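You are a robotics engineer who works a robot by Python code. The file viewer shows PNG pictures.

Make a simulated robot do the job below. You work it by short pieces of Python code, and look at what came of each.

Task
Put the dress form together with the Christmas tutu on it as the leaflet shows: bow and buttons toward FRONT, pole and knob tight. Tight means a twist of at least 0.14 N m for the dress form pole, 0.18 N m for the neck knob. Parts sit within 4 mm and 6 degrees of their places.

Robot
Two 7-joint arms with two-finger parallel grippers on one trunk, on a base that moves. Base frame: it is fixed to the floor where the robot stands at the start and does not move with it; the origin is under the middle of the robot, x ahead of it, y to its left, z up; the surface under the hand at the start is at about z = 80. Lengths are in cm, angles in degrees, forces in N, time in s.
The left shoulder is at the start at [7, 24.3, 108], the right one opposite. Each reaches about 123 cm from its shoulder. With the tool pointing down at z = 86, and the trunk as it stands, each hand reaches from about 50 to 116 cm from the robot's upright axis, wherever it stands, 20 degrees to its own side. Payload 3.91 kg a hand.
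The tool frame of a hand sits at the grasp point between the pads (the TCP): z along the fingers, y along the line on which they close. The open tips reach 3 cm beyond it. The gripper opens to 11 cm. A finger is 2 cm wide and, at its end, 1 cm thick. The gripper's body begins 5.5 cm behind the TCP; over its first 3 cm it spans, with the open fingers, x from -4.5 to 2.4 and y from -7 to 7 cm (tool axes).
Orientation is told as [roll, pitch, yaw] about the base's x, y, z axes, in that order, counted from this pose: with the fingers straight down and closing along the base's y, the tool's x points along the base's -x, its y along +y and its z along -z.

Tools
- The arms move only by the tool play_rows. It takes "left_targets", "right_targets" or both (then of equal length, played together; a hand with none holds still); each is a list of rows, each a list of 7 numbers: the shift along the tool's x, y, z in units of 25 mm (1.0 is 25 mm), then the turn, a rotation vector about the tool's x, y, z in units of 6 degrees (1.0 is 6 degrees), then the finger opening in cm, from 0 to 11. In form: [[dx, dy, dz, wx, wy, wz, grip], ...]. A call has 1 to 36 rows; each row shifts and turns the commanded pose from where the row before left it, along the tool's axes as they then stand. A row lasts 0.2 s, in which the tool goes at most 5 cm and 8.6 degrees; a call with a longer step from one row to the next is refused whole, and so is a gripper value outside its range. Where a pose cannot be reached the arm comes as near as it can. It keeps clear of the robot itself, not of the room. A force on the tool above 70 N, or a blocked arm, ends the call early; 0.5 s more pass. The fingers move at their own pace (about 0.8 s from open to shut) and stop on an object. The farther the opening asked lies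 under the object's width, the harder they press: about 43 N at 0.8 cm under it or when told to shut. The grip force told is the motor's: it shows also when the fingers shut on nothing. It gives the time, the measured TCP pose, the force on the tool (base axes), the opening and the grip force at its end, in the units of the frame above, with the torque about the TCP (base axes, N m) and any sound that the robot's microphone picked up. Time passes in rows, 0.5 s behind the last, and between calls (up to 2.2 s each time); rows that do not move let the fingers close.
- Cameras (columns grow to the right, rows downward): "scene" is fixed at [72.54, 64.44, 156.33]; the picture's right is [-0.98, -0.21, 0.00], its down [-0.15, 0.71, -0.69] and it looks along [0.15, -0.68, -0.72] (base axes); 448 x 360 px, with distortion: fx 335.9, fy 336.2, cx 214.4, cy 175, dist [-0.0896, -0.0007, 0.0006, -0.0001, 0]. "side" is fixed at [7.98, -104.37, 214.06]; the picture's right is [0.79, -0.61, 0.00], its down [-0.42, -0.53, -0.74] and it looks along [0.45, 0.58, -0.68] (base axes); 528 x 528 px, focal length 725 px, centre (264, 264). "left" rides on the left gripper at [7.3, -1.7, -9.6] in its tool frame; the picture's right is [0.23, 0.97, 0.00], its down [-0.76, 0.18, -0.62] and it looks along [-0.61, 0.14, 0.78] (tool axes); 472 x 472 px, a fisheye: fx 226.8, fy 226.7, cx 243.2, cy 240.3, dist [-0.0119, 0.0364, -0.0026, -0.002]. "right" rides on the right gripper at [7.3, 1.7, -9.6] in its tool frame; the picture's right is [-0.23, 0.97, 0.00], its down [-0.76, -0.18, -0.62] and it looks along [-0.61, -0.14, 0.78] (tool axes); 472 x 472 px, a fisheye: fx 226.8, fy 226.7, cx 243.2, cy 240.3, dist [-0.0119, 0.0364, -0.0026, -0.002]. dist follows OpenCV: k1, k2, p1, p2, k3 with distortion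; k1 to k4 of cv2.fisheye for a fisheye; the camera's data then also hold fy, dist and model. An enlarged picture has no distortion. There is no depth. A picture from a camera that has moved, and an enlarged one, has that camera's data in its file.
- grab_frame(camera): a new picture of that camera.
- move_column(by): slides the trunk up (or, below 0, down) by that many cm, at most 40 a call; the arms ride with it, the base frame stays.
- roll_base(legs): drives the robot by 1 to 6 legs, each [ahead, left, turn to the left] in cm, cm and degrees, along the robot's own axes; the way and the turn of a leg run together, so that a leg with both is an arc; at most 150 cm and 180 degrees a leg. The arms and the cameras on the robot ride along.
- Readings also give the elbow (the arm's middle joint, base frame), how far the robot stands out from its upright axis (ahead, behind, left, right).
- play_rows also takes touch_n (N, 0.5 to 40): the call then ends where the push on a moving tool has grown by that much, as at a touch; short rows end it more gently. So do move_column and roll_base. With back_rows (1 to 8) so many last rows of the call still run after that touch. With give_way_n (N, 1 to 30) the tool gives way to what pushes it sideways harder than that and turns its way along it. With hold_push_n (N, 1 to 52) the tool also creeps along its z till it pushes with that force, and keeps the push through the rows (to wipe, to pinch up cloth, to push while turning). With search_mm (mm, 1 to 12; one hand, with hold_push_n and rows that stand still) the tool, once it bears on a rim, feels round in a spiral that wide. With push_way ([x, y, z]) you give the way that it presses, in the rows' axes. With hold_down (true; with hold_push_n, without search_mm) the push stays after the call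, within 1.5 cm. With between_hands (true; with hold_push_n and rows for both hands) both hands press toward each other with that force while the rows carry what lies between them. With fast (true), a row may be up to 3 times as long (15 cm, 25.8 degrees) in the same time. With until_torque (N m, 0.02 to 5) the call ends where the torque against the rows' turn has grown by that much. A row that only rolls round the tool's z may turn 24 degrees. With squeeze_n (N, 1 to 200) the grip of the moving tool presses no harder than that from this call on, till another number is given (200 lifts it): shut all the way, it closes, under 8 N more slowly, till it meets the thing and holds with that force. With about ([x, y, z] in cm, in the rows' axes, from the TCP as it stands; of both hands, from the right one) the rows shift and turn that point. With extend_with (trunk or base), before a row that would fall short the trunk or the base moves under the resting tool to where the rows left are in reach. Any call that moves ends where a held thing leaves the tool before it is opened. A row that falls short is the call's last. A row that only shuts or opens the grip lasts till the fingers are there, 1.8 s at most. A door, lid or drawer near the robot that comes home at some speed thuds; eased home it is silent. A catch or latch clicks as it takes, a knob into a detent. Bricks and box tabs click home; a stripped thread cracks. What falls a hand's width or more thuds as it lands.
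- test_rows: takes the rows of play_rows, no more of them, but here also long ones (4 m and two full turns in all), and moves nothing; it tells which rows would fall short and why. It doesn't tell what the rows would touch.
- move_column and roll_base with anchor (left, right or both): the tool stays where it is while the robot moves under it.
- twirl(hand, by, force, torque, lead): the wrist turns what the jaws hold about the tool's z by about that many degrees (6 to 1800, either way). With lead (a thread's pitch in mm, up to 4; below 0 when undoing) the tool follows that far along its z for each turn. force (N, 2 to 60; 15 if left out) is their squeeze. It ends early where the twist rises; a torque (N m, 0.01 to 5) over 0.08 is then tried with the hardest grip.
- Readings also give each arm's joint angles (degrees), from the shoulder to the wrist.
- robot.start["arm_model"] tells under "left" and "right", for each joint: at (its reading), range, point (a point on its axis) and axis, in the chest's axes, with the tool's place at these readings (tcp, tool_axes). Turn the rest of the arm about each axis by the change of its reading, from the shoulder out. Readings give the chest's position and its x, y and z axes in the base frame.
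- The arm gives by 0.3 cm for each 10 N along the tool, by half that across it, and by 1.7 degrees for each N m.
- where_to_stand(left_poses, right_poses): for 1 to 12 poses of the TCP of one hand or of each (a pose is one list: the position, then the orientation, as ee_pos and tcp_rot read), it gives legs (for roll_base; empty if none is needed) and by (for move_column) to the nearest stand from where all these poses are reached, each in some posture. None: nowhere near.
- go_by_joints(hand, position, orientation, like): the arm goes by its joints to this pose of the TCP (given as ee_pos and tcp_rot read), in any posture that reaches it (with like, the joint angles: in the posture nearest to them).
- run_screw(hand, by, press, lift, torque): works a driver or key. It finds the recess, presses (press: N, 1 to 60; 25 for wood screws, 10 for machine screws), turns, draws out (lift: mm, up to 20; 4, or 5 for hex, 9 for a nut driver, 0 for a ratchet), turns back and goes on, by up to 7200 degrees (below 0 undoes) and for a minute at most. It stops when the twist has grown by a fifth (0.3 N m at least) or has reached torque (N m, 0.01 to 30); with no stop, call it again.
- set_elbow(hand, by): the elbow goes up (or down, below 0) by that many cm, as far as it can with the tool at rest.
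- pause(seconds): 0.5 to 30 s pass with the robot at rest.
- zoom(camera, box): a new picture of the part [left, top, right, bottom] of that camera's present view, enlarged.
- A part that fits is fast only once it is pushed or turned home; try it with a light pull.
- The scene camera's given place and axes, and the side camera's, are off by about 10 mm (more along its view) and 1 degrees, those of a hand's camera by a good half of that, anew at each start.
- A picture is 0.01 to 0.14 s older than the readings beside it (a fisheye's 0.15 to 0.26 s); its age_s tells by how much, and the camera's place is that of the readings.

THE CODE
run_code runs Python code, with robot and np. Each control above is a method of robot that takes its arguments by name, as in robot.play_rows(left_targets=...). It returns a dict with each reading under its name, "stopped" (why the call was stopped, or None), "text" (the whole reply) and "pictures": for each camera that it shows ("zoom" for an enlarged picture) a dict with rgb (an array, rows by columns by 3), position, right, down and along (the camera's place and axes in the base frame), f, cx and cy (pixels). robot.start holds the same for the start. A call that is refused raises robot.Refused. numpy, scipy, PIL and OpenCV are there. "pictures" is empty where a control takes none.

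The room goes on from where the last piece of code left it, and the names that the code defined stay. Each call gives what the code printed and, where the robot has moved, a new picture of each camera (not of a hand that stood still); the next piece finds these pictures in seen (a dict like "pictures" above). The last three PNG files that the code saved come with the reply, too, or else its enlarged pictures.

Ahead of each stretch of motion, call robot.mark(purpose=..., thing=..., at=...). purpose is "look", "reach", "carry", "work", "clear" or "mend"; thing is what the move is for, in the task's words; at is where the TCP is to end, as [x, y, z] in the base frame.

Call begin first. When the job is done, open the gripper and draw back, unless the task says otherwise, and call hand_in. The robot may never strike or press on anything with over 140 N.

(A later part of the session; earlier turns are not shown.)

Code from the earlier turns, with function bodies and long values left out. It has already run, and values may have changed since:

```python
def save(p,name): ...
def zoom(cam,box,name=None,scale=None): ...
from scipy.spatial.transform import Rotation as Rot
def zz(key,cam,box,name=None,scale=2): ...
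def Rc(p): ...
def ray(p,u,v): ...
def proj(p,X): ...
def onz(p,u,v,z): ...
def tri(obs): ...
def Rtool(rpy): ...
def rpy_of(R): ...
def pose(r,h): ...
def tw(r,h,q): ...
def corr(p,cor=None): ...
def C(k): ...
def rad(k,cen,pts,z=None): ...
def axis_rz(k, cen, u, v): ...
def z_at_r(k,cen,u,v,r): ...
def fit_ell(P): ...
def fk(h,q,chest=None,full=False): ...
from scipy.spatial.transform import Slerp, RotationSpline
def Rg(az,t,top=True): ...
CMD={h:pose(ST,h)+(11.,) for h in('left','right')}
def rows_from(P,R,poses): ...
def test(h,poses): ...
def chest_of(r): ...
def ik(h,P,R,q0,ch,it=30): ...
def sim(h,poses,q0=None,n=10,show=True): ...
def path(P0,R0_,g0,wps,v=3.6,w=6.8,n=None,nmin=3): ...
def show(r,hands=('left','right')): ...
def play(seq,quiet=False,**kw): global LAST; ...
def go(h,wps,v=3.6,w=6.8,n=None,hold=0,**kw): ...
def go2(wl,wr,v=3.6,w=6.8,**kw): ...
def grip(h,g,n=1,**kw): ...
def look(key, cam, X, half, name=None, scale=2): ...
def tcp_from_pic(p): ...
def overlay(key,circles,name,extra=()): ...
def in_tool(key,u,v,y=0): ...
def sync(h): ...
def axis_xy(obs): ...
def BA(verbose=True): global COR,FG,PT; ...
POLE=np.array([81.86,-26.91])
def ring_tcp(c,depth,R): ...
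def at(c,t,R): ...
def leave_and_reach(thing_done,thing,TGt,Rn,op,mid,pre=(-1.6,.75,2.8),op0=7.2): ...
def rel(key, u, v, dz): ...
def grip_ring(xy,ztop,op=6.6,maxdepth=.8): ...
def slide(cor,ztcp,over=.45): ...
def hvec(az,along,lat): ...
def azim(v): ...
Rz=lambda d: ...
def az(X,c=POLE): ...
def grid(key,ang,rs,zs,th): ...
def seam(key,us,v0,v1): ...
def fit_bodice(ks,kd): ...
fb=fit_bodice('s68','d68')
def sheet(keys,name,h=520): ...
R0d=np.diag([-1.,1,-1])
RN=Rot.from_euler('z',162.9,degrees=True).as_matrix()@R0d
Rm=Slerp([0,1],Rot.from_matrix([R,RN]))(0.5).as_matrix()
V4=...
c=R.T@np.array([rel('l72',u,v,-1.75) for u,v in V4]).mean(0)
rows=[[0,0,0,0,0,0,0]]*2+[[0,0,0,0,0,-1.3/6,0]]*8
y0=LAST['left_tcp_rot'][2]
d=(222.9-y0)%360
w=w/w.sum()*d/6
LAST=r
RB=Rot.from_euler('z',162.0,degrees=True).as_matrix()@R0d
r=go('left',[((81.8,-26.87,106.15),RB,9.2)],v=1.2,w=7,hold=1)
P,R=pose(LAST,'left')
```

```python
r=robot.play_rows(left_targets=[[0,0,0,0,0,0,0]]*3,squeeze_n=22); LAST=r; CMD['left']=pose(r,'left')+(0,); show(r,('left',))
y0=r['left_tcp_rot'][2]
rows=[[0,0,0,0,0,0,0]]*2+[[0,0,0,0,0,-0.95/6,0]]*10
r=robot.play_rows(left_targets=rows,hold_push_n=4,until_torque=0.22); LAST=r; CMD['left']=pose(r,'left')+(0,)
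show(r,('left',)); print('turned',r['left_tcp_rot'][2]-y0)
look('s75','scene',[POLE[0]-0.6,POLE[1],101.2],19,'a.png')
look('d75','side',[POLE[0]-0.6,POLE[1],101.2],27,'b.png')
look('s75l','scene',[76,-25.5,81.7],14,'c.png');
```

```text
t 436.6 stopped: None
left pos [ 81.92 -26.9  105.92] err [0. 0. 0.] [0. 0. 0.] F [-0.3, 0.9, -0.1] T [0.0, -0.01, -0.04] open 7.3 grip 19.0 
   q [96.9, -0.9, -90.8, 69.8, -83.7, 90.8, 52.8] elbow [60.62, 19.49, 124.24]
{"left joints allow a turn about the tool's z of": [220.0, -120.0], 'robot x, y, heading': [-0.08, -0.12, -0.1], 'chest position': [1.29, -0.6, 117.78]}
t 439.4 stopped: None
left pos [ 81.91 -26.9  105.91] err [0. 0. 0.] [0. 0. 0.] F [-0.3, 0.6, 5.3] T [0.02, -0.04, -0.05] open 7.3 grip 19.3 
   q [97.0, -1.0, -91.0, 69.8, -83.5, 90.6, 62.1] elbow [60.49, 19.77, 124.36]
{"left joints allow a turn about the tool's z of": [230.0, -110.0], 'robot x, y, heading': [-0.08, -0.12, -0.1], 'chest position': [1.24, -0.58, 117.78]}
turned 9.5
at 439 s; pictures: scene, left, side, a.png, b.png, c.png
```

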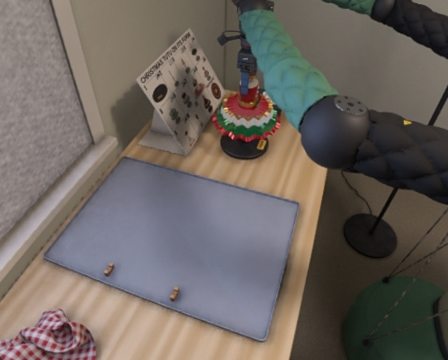

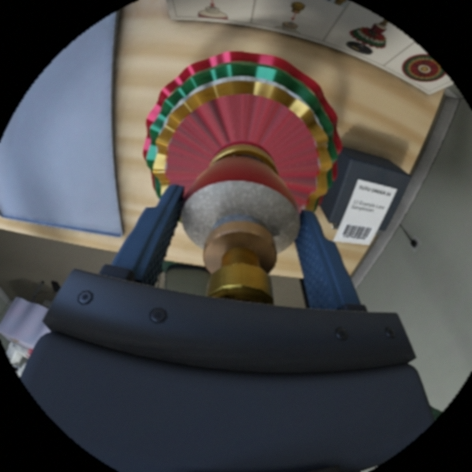

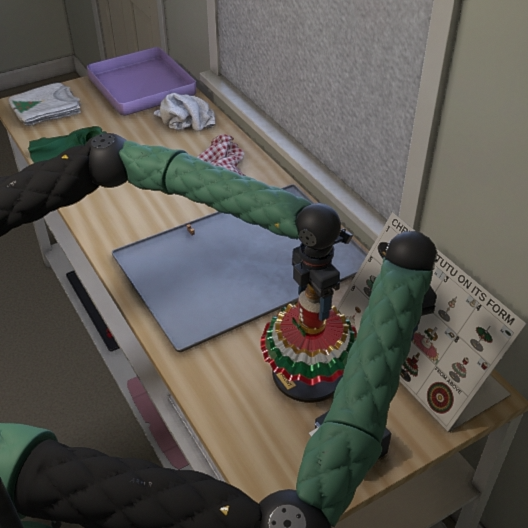

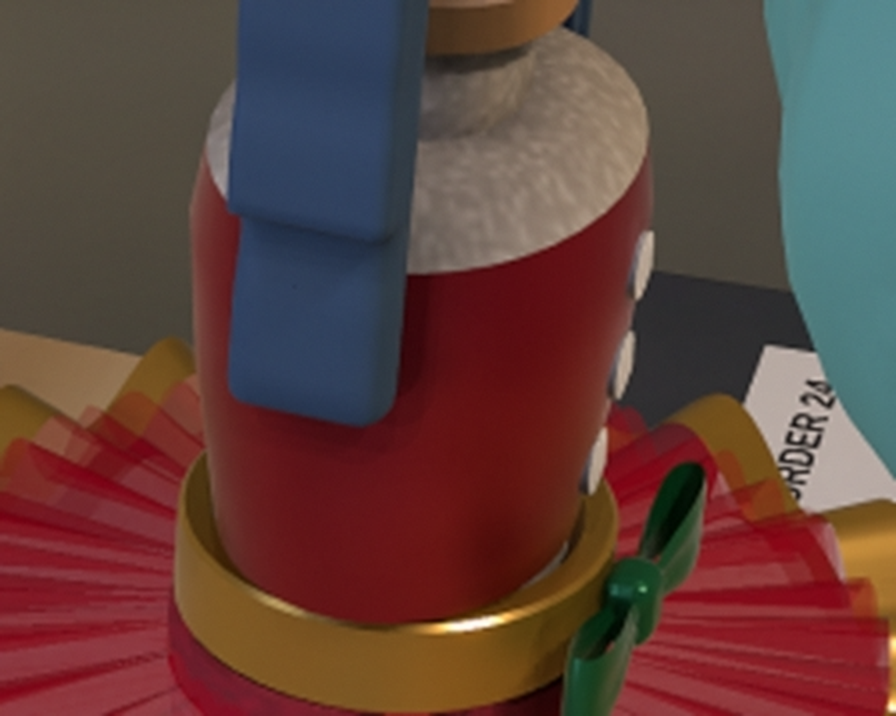

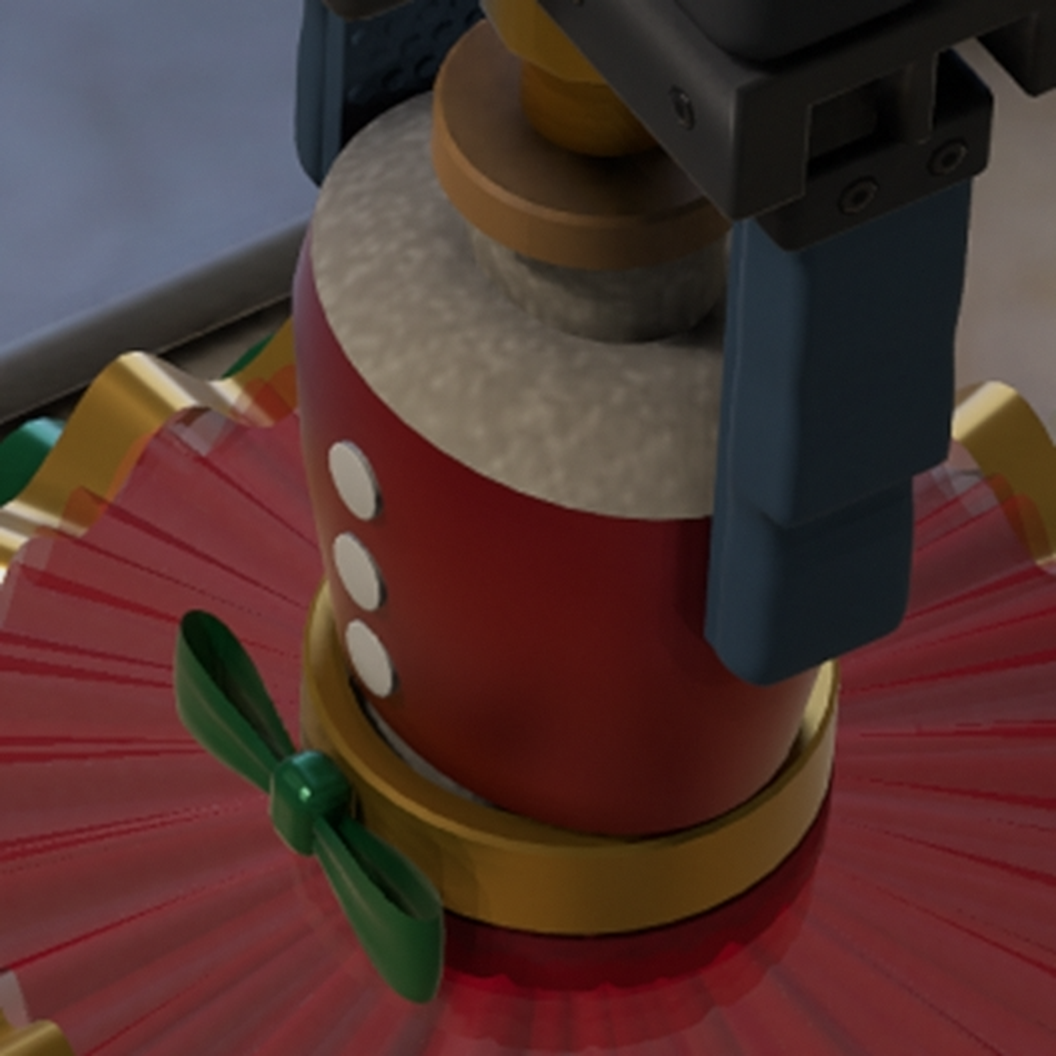

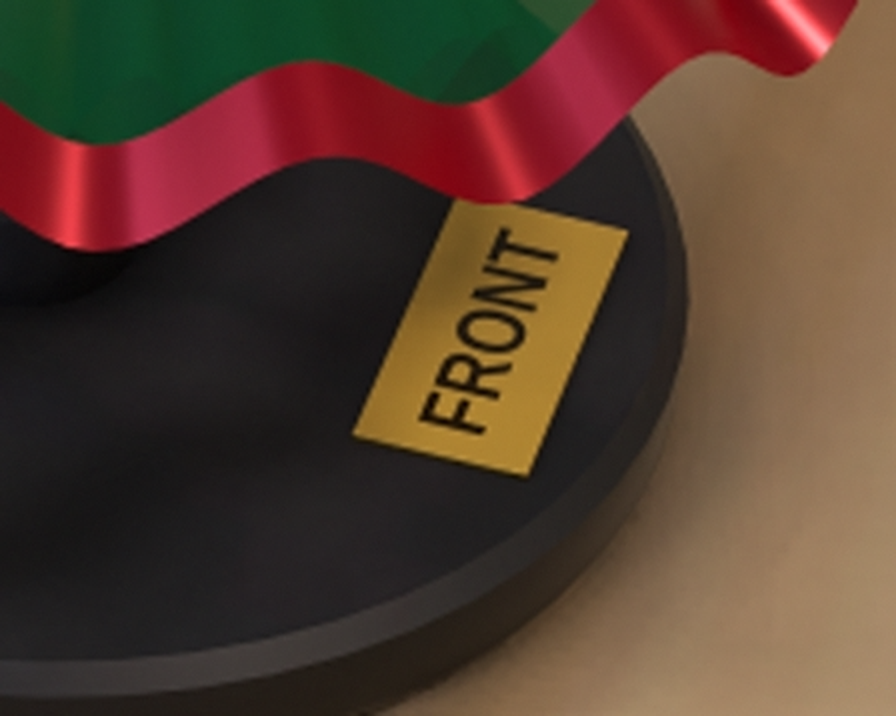

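```python
for a,b in[((645,264),(354,481)),((626,365),(357,571)),((598,461),(370,657))]:
    X,e=tri([(C('s75'),*a),(C('d75'),*b)]); print(X,e,az(X),az(X,fb[:2]))
X,e=tri([(C('s75'),635,599),(C('d75'),306,802)]); print('knot',X,e,az(X))
for k,u,v in[('s62l',805,65),('s63l',795,71),('s65l',768,90),('s75l',790,75)]:
    X=onz(C(k),u,v,87.0); print(k,az(X))
```

```text
[ 78.82  -26.583 103.17 ] [0.01, 0.01] 173.85937257122015 174.63226591741366
[ 78.928 -26.579 101.669] [0.0, 0.0] 173.55354783294263 174.35009485308305
[ 79.159 -26.61  100.167] [0.0, 0.0] 173.66702586698622 174.53490400840488
knot [ 78.445 -26.486  98.205] [0.02, 0.02] 172.92034807220102
s62l 171.08376602306504
s63l 170.14728979465104
s65l 167.23831292995914
s75l 169.56298979326732
at 439 s; pictures: none, as the robot has not moved
```

```python
robot.mark(purpose='reach',thing='neck knob',at=[81.82,-26.87,111.9])
r=grip('left',8.6,n=1)
sync('left'); P,R,_=CMD['left']
RN=Rot.from_euler('z',192.9,degrees=True).as_matrix()@R0d
Rm=Slerp([0,1],Rot.from_matrix([R,RN]))(0.45).as_matrix()
r=go('left',[((81.82,-26.87,108.8),Rm,8.2),((81.82,-26.87,111.9),RN,4.4)],v=1.3,w=5,hold=2)
P,R=pose(LAST,'left')
look('l76','left',[P[0],P[1],P[2]-2.1],40,'c.png')
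look('s76','scene',[POLE[0]-0.6,POLE[1],101.2],19,'a.png')
look('d76','side',[POLE[0]-0.6,POLE[1],101.2],27,'b.png')
fb2=fit_bodice('s76','d76')
```

```text
t 439.9 stopped: None
left pos [ 81.94 -26.92 105.63] err [ 0.03 -0.02 -0.28] [0.1 0.1 0. ] F [0.0, -0.4, 0.0] T [0.02, 0.0, 0.0] open 8.57 grip 0.1 
   q [96.9, -0.9, -91.1, 69.9, -83.5, 90.5, 62.2] elbow [60.59, 19.49, 124.41]
{"left joints allow a turn about the tool's z of": [230.0, -110.0], 'robot x, y, heading': [-0.08, -0.12, -0.1], 'chest position': [1.31, -0.61, 117.77]}
t 442.4 stopped: None
left pos [ 81.61 -26.97 112.05] err [-0.21 -0.1   0.15] [ 0.  -0.2 -0.1] F [-1.2, -0.4, 0.8] T [0.02, -0.01, 0.01] open 4.4 grip 0.1 
   q [100.8, -1.2, -89.7, 69.0, -80.7, 93.4, 83.2] elbow [60.11, 19.6, 128.21]
{"left joints allow a turn about the tool's z of": [250.0, -90.0], 'robot x, y, heading': [-0.08, -0.12, -0.1], 'chest position': [1.28, -0.6, 117.78]}
[ 81.791 -26.922 104.485   2.834   3.575   2.994] 171.57135837645134 0.0032639176572240546 32 45
at 442 s; pictures: scene, left, side, c.png, a.png, b.png
```

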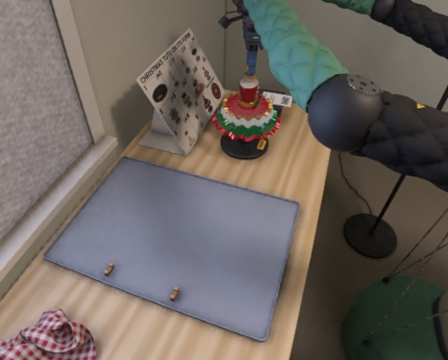

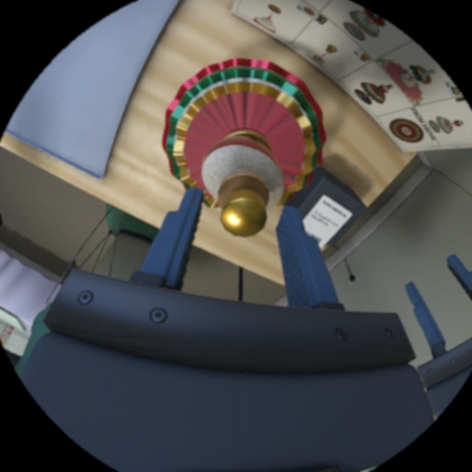

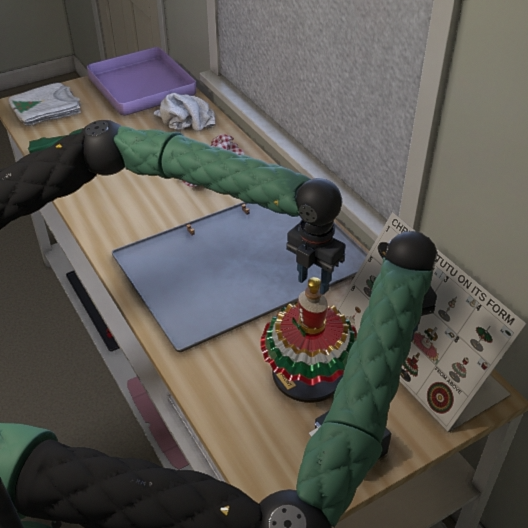

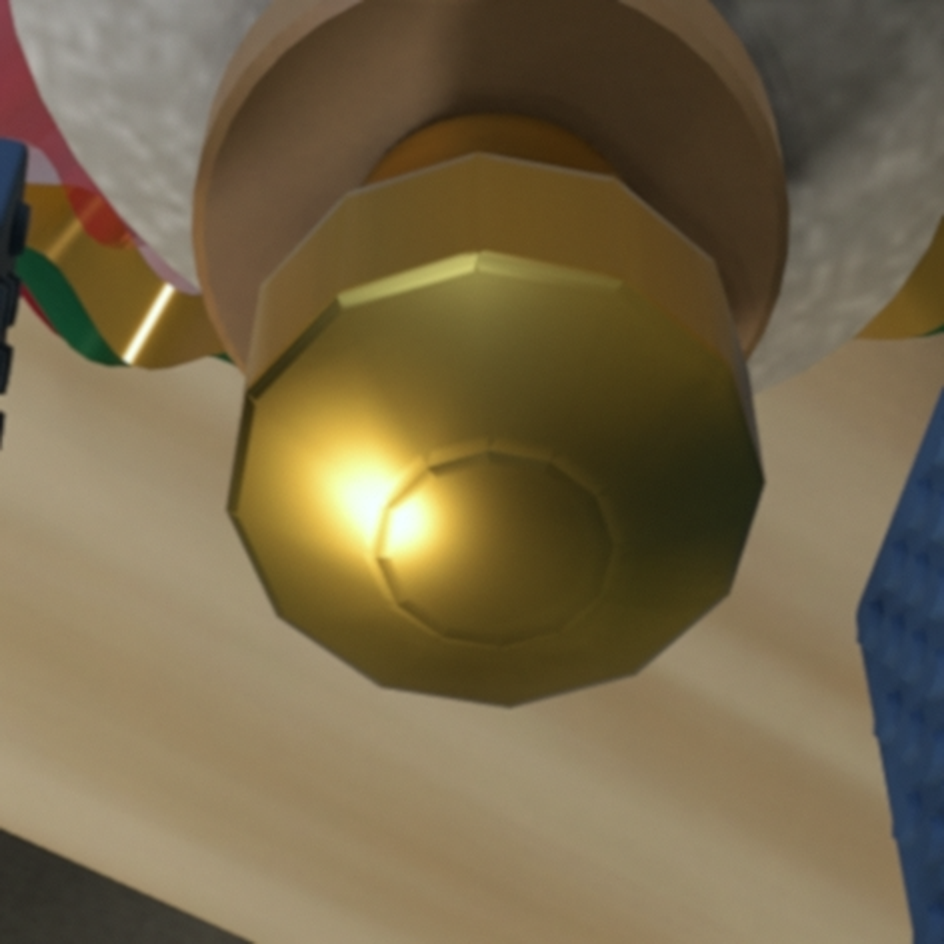

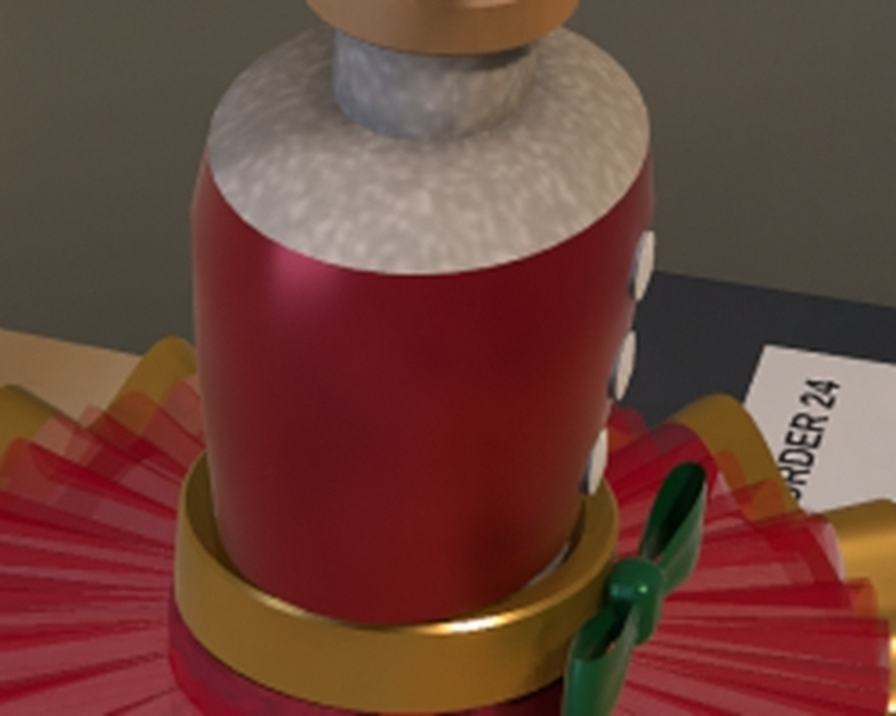

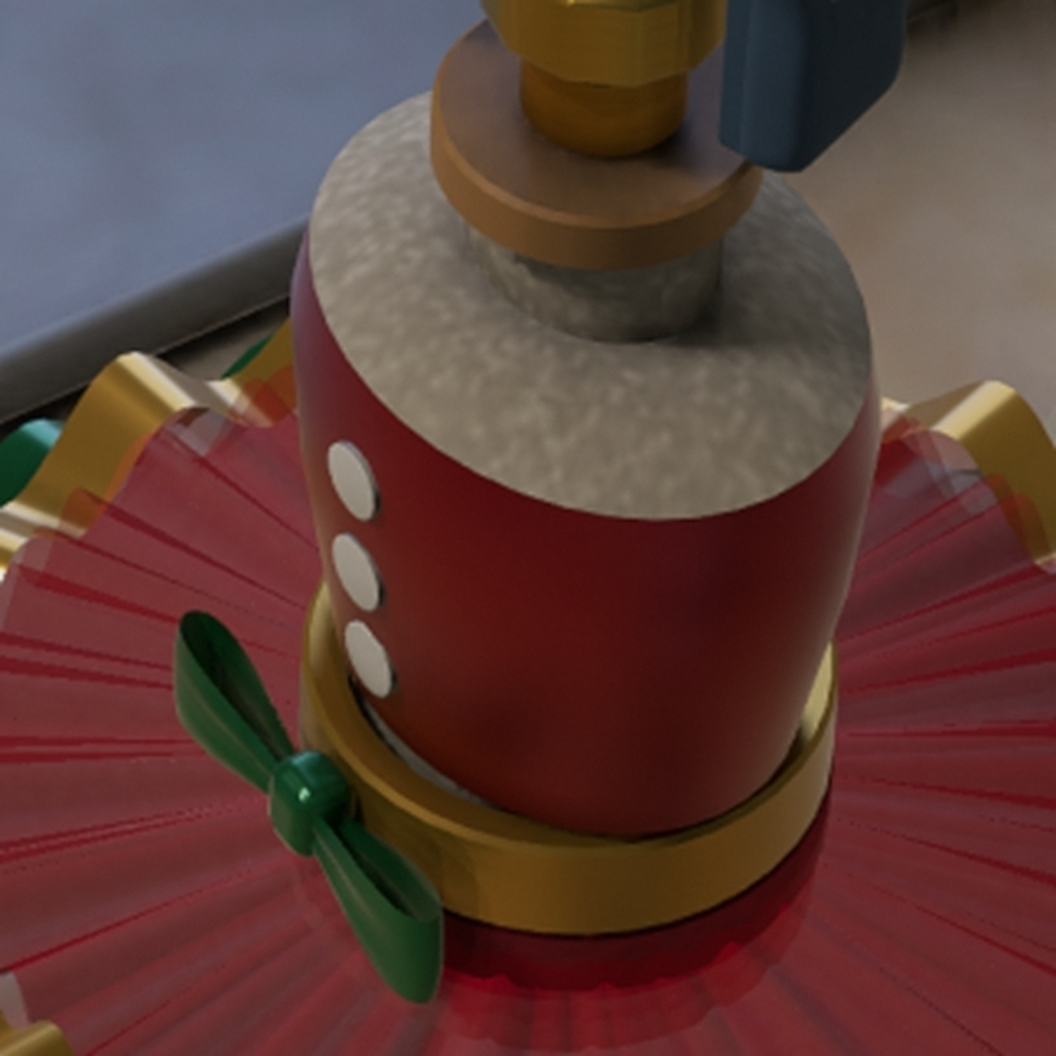

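```python
V5=[(478,251),(622,277),(726,370),(765,481),(730,594),(638,674),(511,707),(381,686),(278,616),(228,511),(247,392),(338,298)]
P,R=pose(LAST,'left'); pts=np.array([rel('l76',u,v,-1.97) for u,v in V5]); c=R.T@pts.mean(0); print(c,np.linalg.norm(pts-pts.mean(0),axis=1).mean())
s=np.clip(c[:2],-0.25,0.25)*0.75/2.5
r=robot.play_rows(left_targets=[[s[0],s[1],0.04,0,0,0,3.6],[0,0,0,0,0,0,0],[0,0,0,0,0,0,0]],squeeze_n=40); LAST=r; CMD['left']=pose(r,'left')+(0,); show(r,('left',))
robot.mark(purpose='work',thing='neck knob',at=[81.82,-26.87,111.9])
y0=r['left_tcp_rot'][2]
rows=[[0,0,0,0,0,0,0]]+[[0,0,0,0,0,x/6,0] for x in [3,6,8,8,7,5,3,2]+[0.85]*27]
r=robot.play_rows(left_targets=rows,hold_push_n=10,until_torque=0.24); LAST=r; CMD['left']=pose(r,'left')+(0,)
show(r,('left',)); print('turned',(y0-r['left_tcp_rot'][2])%360)
look('s77','scene',[POLE[0]-0.6,POLE[1],101.2],19,'a.png')
look('d77','side',[POLE[0]-0.6,POLE[1],101.2],27,'b.png')
look('s77l','scene',[76,-25.5,81.7],14,'c.png');fb3=fit_bodice('s77','d77')
```

```text
[0.088 0.119 1.97 ] 1.3898669592120843
t 443.2 stopped: None
left pos [ 81.79 -26.93 111.97] err [0. 0. 0.] [0. 0. 0.] F [-1.3, -0.8, 2.7] T [-0.05, 0.01, -0.01] open 2.64 grip 42.9 
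   q [100.7, -1.3, -89.7, 68.6, -80.6, 93.5, 82.9] elbow [60.04, 19.2, 127.77]
{"left joints allow a turn about the tool's z of": [250.0, -90.0], 'robot x, y, heading': [-0.08, -0.12, -0.1], 'chest position': [1.25, -0.62, 117.78]}
t 451.6 stopped: stopped in row 29 (left hand): the torque grew by the amount asked; the commanded pose is now the measured one
left pos [ 81.82 -26.88 111.95] err [0. 0. 0.] [0. 0. 0.] F [-1.8, -0.7, 0.8] T [-0.08, -0.01, -0.1] open 2.64 grip 43.0 
   q [99.4, -1.2, -87.7, 68.7, -82.5, 94.8, 25.7] elbow [60.31, 19.57, 126.83]
{"left joints allow a turn about the tool's z of": [190.0, -150.0], 'robot x, y, heading': [-0.08, -0.12, -0.1], 'chest position': [1.28, -0.62, 117.76], 'stopped in row 29 (left hand)': 'the torque grew by the amount asked; the commanded pose is now the measured one'}
turned 57.39999999999998
[ 81.808 -26.914 104.49    2.835   3.588   2.987] 171.1468028471788 0.003369707893528409 32 46
at 452 s; pictures: scene, left, side, a.png, b.png, c.png
```

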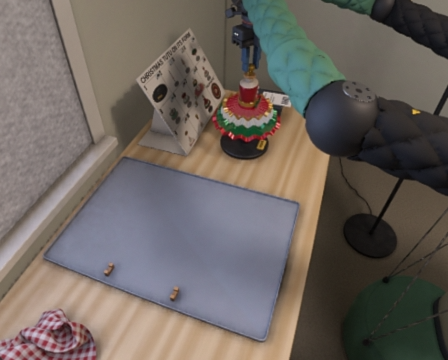

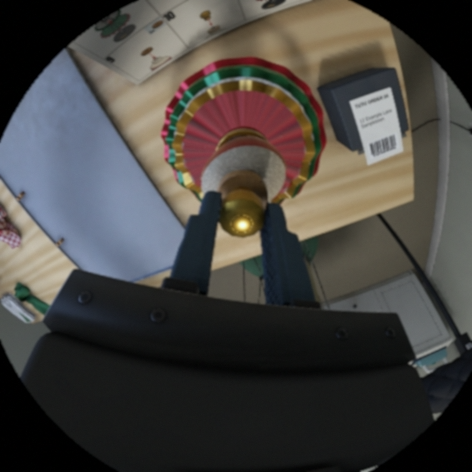

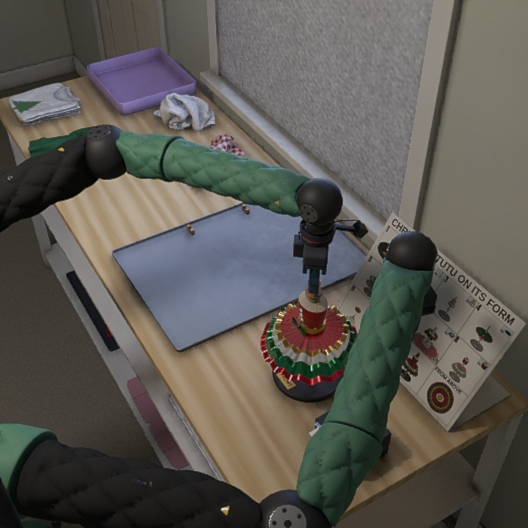

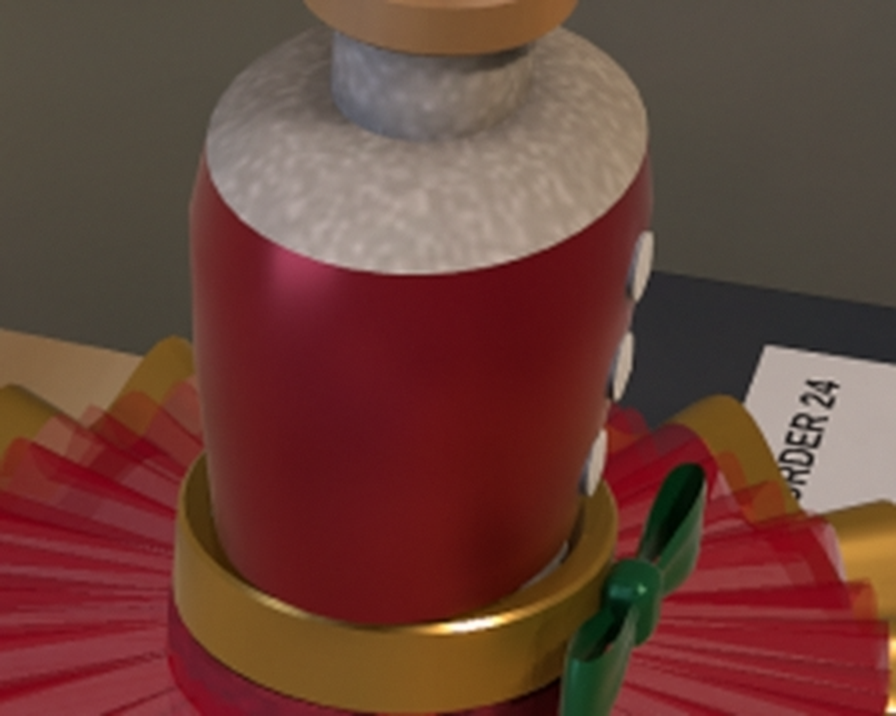

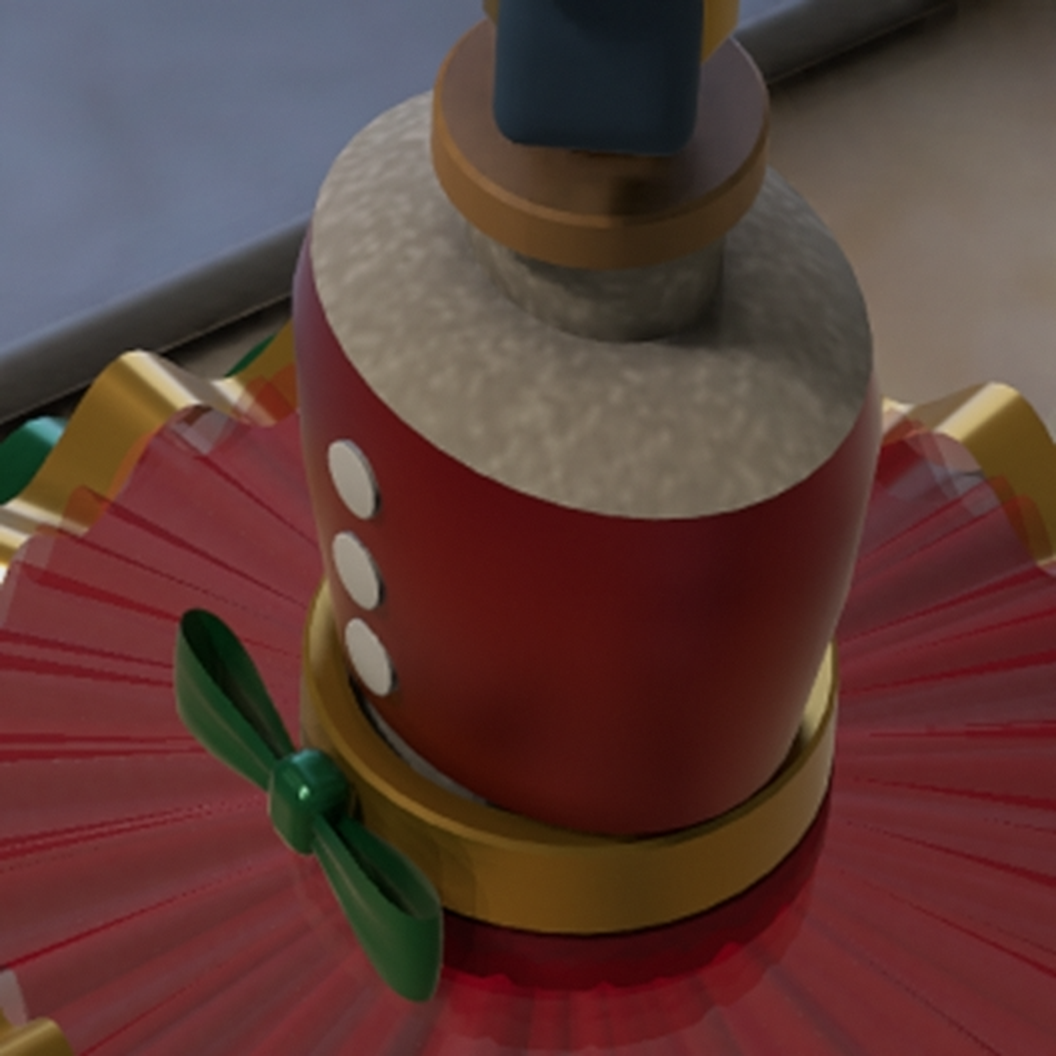

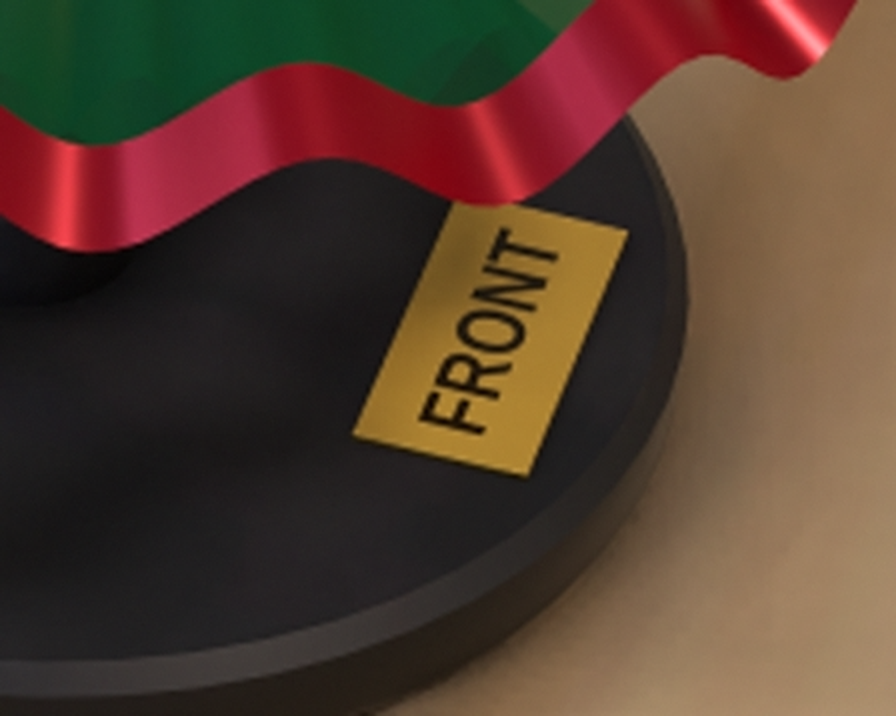

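```python
robot.mark(purpose='clear',thing='neck knob',at=[74,-6,121])
r=grip('left',5.5,n=1)
sync('left'); P,R,_=CMD['left']
r=go('left',[(P+[0,0,4.0],R,6),((79.5,-21,119.5),R,6),((74,-6,121),R,6)],v=3.0)
look('s78w','scene',[POLE[0],POLE[1],96],58,'a.png')
look('d78w','side',[POLE[0],POLE[1],96],72,'b.png')
look('s78k','scene',[POLE[0],POLE[1],108],16,'c.png')
look('s78','scene',[POLE[0]-0.6,POLE[1],101.2],19); look('d78','side',[POLE[0]-0.6,POLE[1],101.2],27); fit_bodice('s78','d78'); print(LAST['text'])
```

```text
t 452.1 stopped: None
left pos [ 81.81 -26.89 111.97] err [-0.01 -0.01  0.02] [ 0.1 -0.1  0. ] F [-0.6, 0.3, -0.3] T [0.03, 0.04, -0.01] open 5.45 grip 0.1 
   q [99.4, -1.3, -87.7, 68.5, -82.5, 94.9, 25.7] elbow [60.15, 19.34, 126.93]
{"left joints allow a turn about the tool's z of": [190.0, -150.0], 'robot x, y, heading': [-0.08, -0.12, -0.1], 'chest position': [1.28, -0.6, 117.78]}
t 455.0 stopped: None
left pos [ 73.92  -5.93 120.96] err [-0.08  0.07 -0.04] [-0.1 -0.1  0.1] F [-0.7, 1.0, -0.7] T [-0.03, -0.01, -0.02] open 5.96 grip 0.1 
   q [103.5, 21.9, -82.5, 95.6, -76.7, 100.6, 31.2] elbow [56.94, 40.67, 130.24]
{"left joints allow a turn about the tool's z of": [200.0, -170.0], 'robot x, y, heading': [-0.08, -0.12, -0.1], 'chest position': [1.2, -0.42, 117.79]}
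[ 81.793 -26.923 104.478   2.834   3.574   2.988] 171.22494039924516 0.0029184457953464163 32 45
time: 455.0
left_ee_pos: [73.92, -5.93, 120.96]
left_tcp_rot: [-0.1, 0.1, 135.5]
left_wrist_force: [-0.7, 1.0, -0.7]
left_torque: [-0.03, -0.01, -0.02]
left_opening: 5.96
left_grip_force: 0.1
left_joint angles: [103.5, 21.9, -82.5, 95.6, -76.7, 100.6, 31.2]
left_elbow: [56.94, 40.67, 130.24]
right_ee_pos: [83.98, -48.06, 112.01]
right_tcp_rot: [-0.1, 0.1, -111.9]
right_wrist_force: [-0.1, 0.0, 0.6]
right_torque: [-0.04, -0.01, -0.02]
right_opening: 4.44
right_grip_force: 0.1
right_joint angles: [91.0, 58.0, -76.1, 87.4, -90.5, 104.3, -38.7]
right_elbow: [38.61, -67.82, 119.23]
left joints allow a turn about the tool's z of: [200.0, -170.0]
trunk travel left (down, up): [-62.4, 31.6]
robot x, y, heading: [-0.08, -0.12, -0.1]
stands out: [90.7, 27.0, 48.6, 77.3]
chest position: [1.2, -0.42, 117.79]
chest axes: [[0.9999, -0.0001, -0.0104], [0.0001, 1.0, 0.003], [0.0104, -0.003, 0.9999]]
at 455 s; pictures: scene, left, side, a.png, b.png, c.png
```

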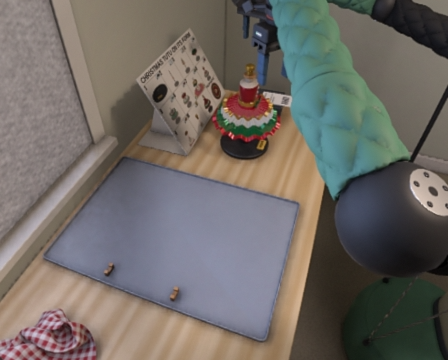

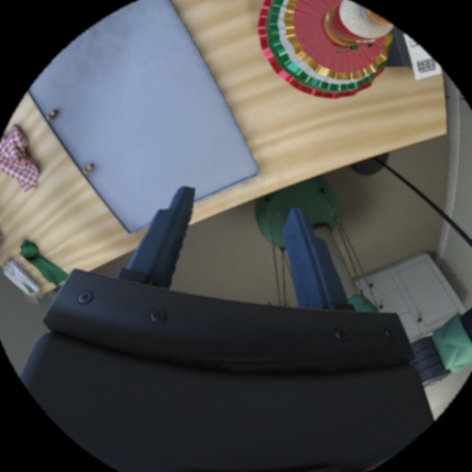

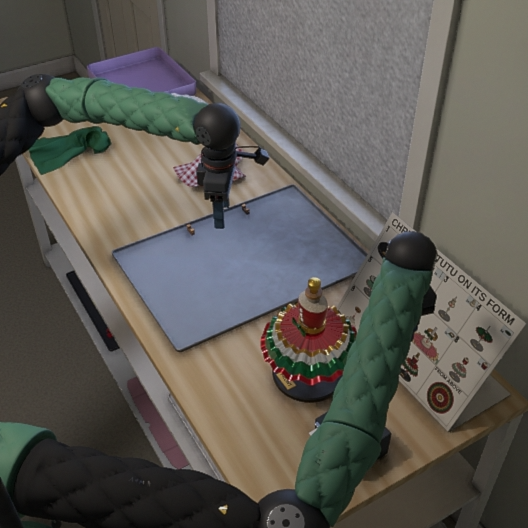

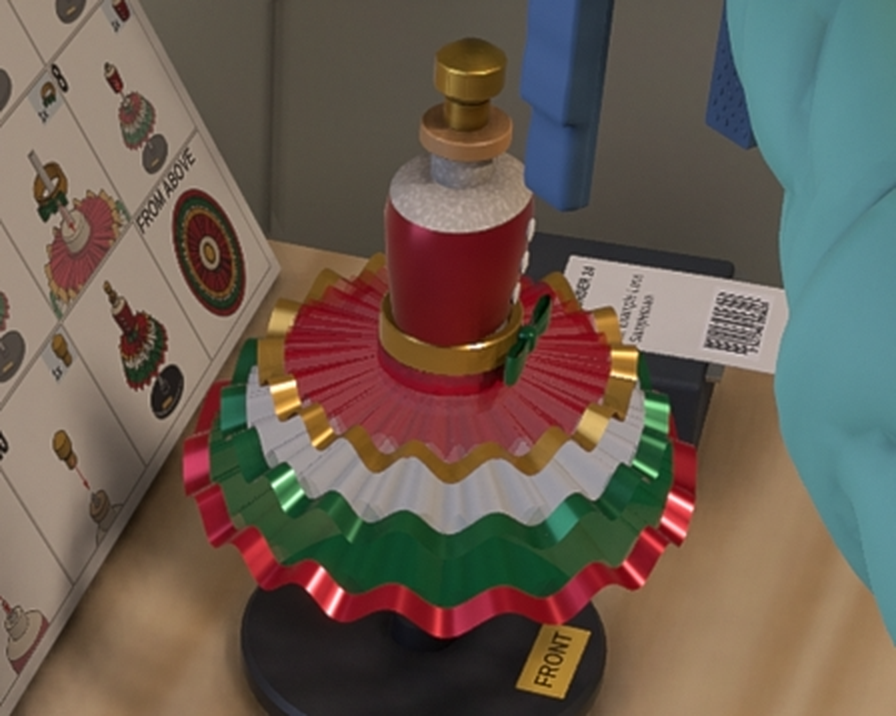

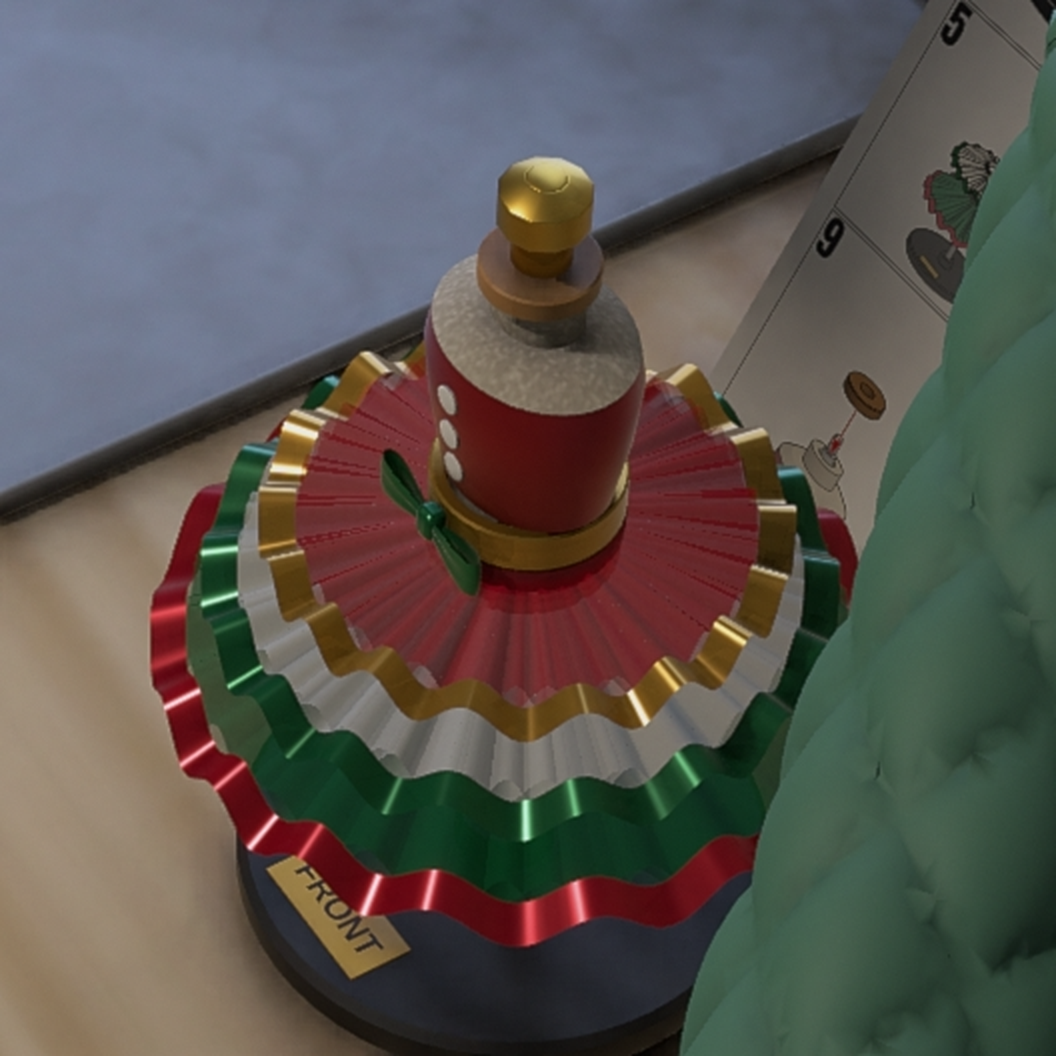

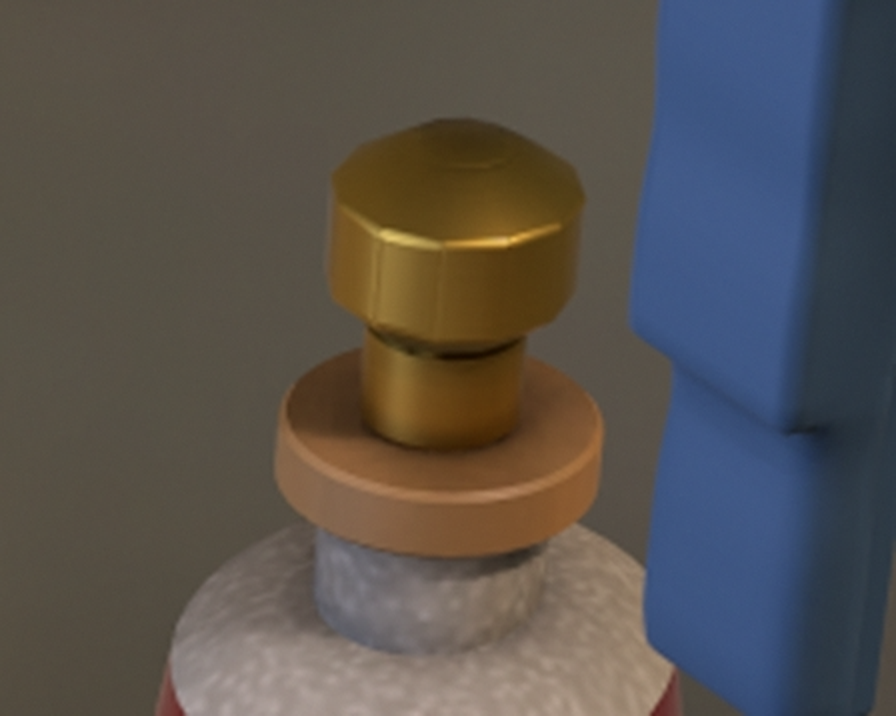

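Request:
hand_in()

```text
Handed in.
```

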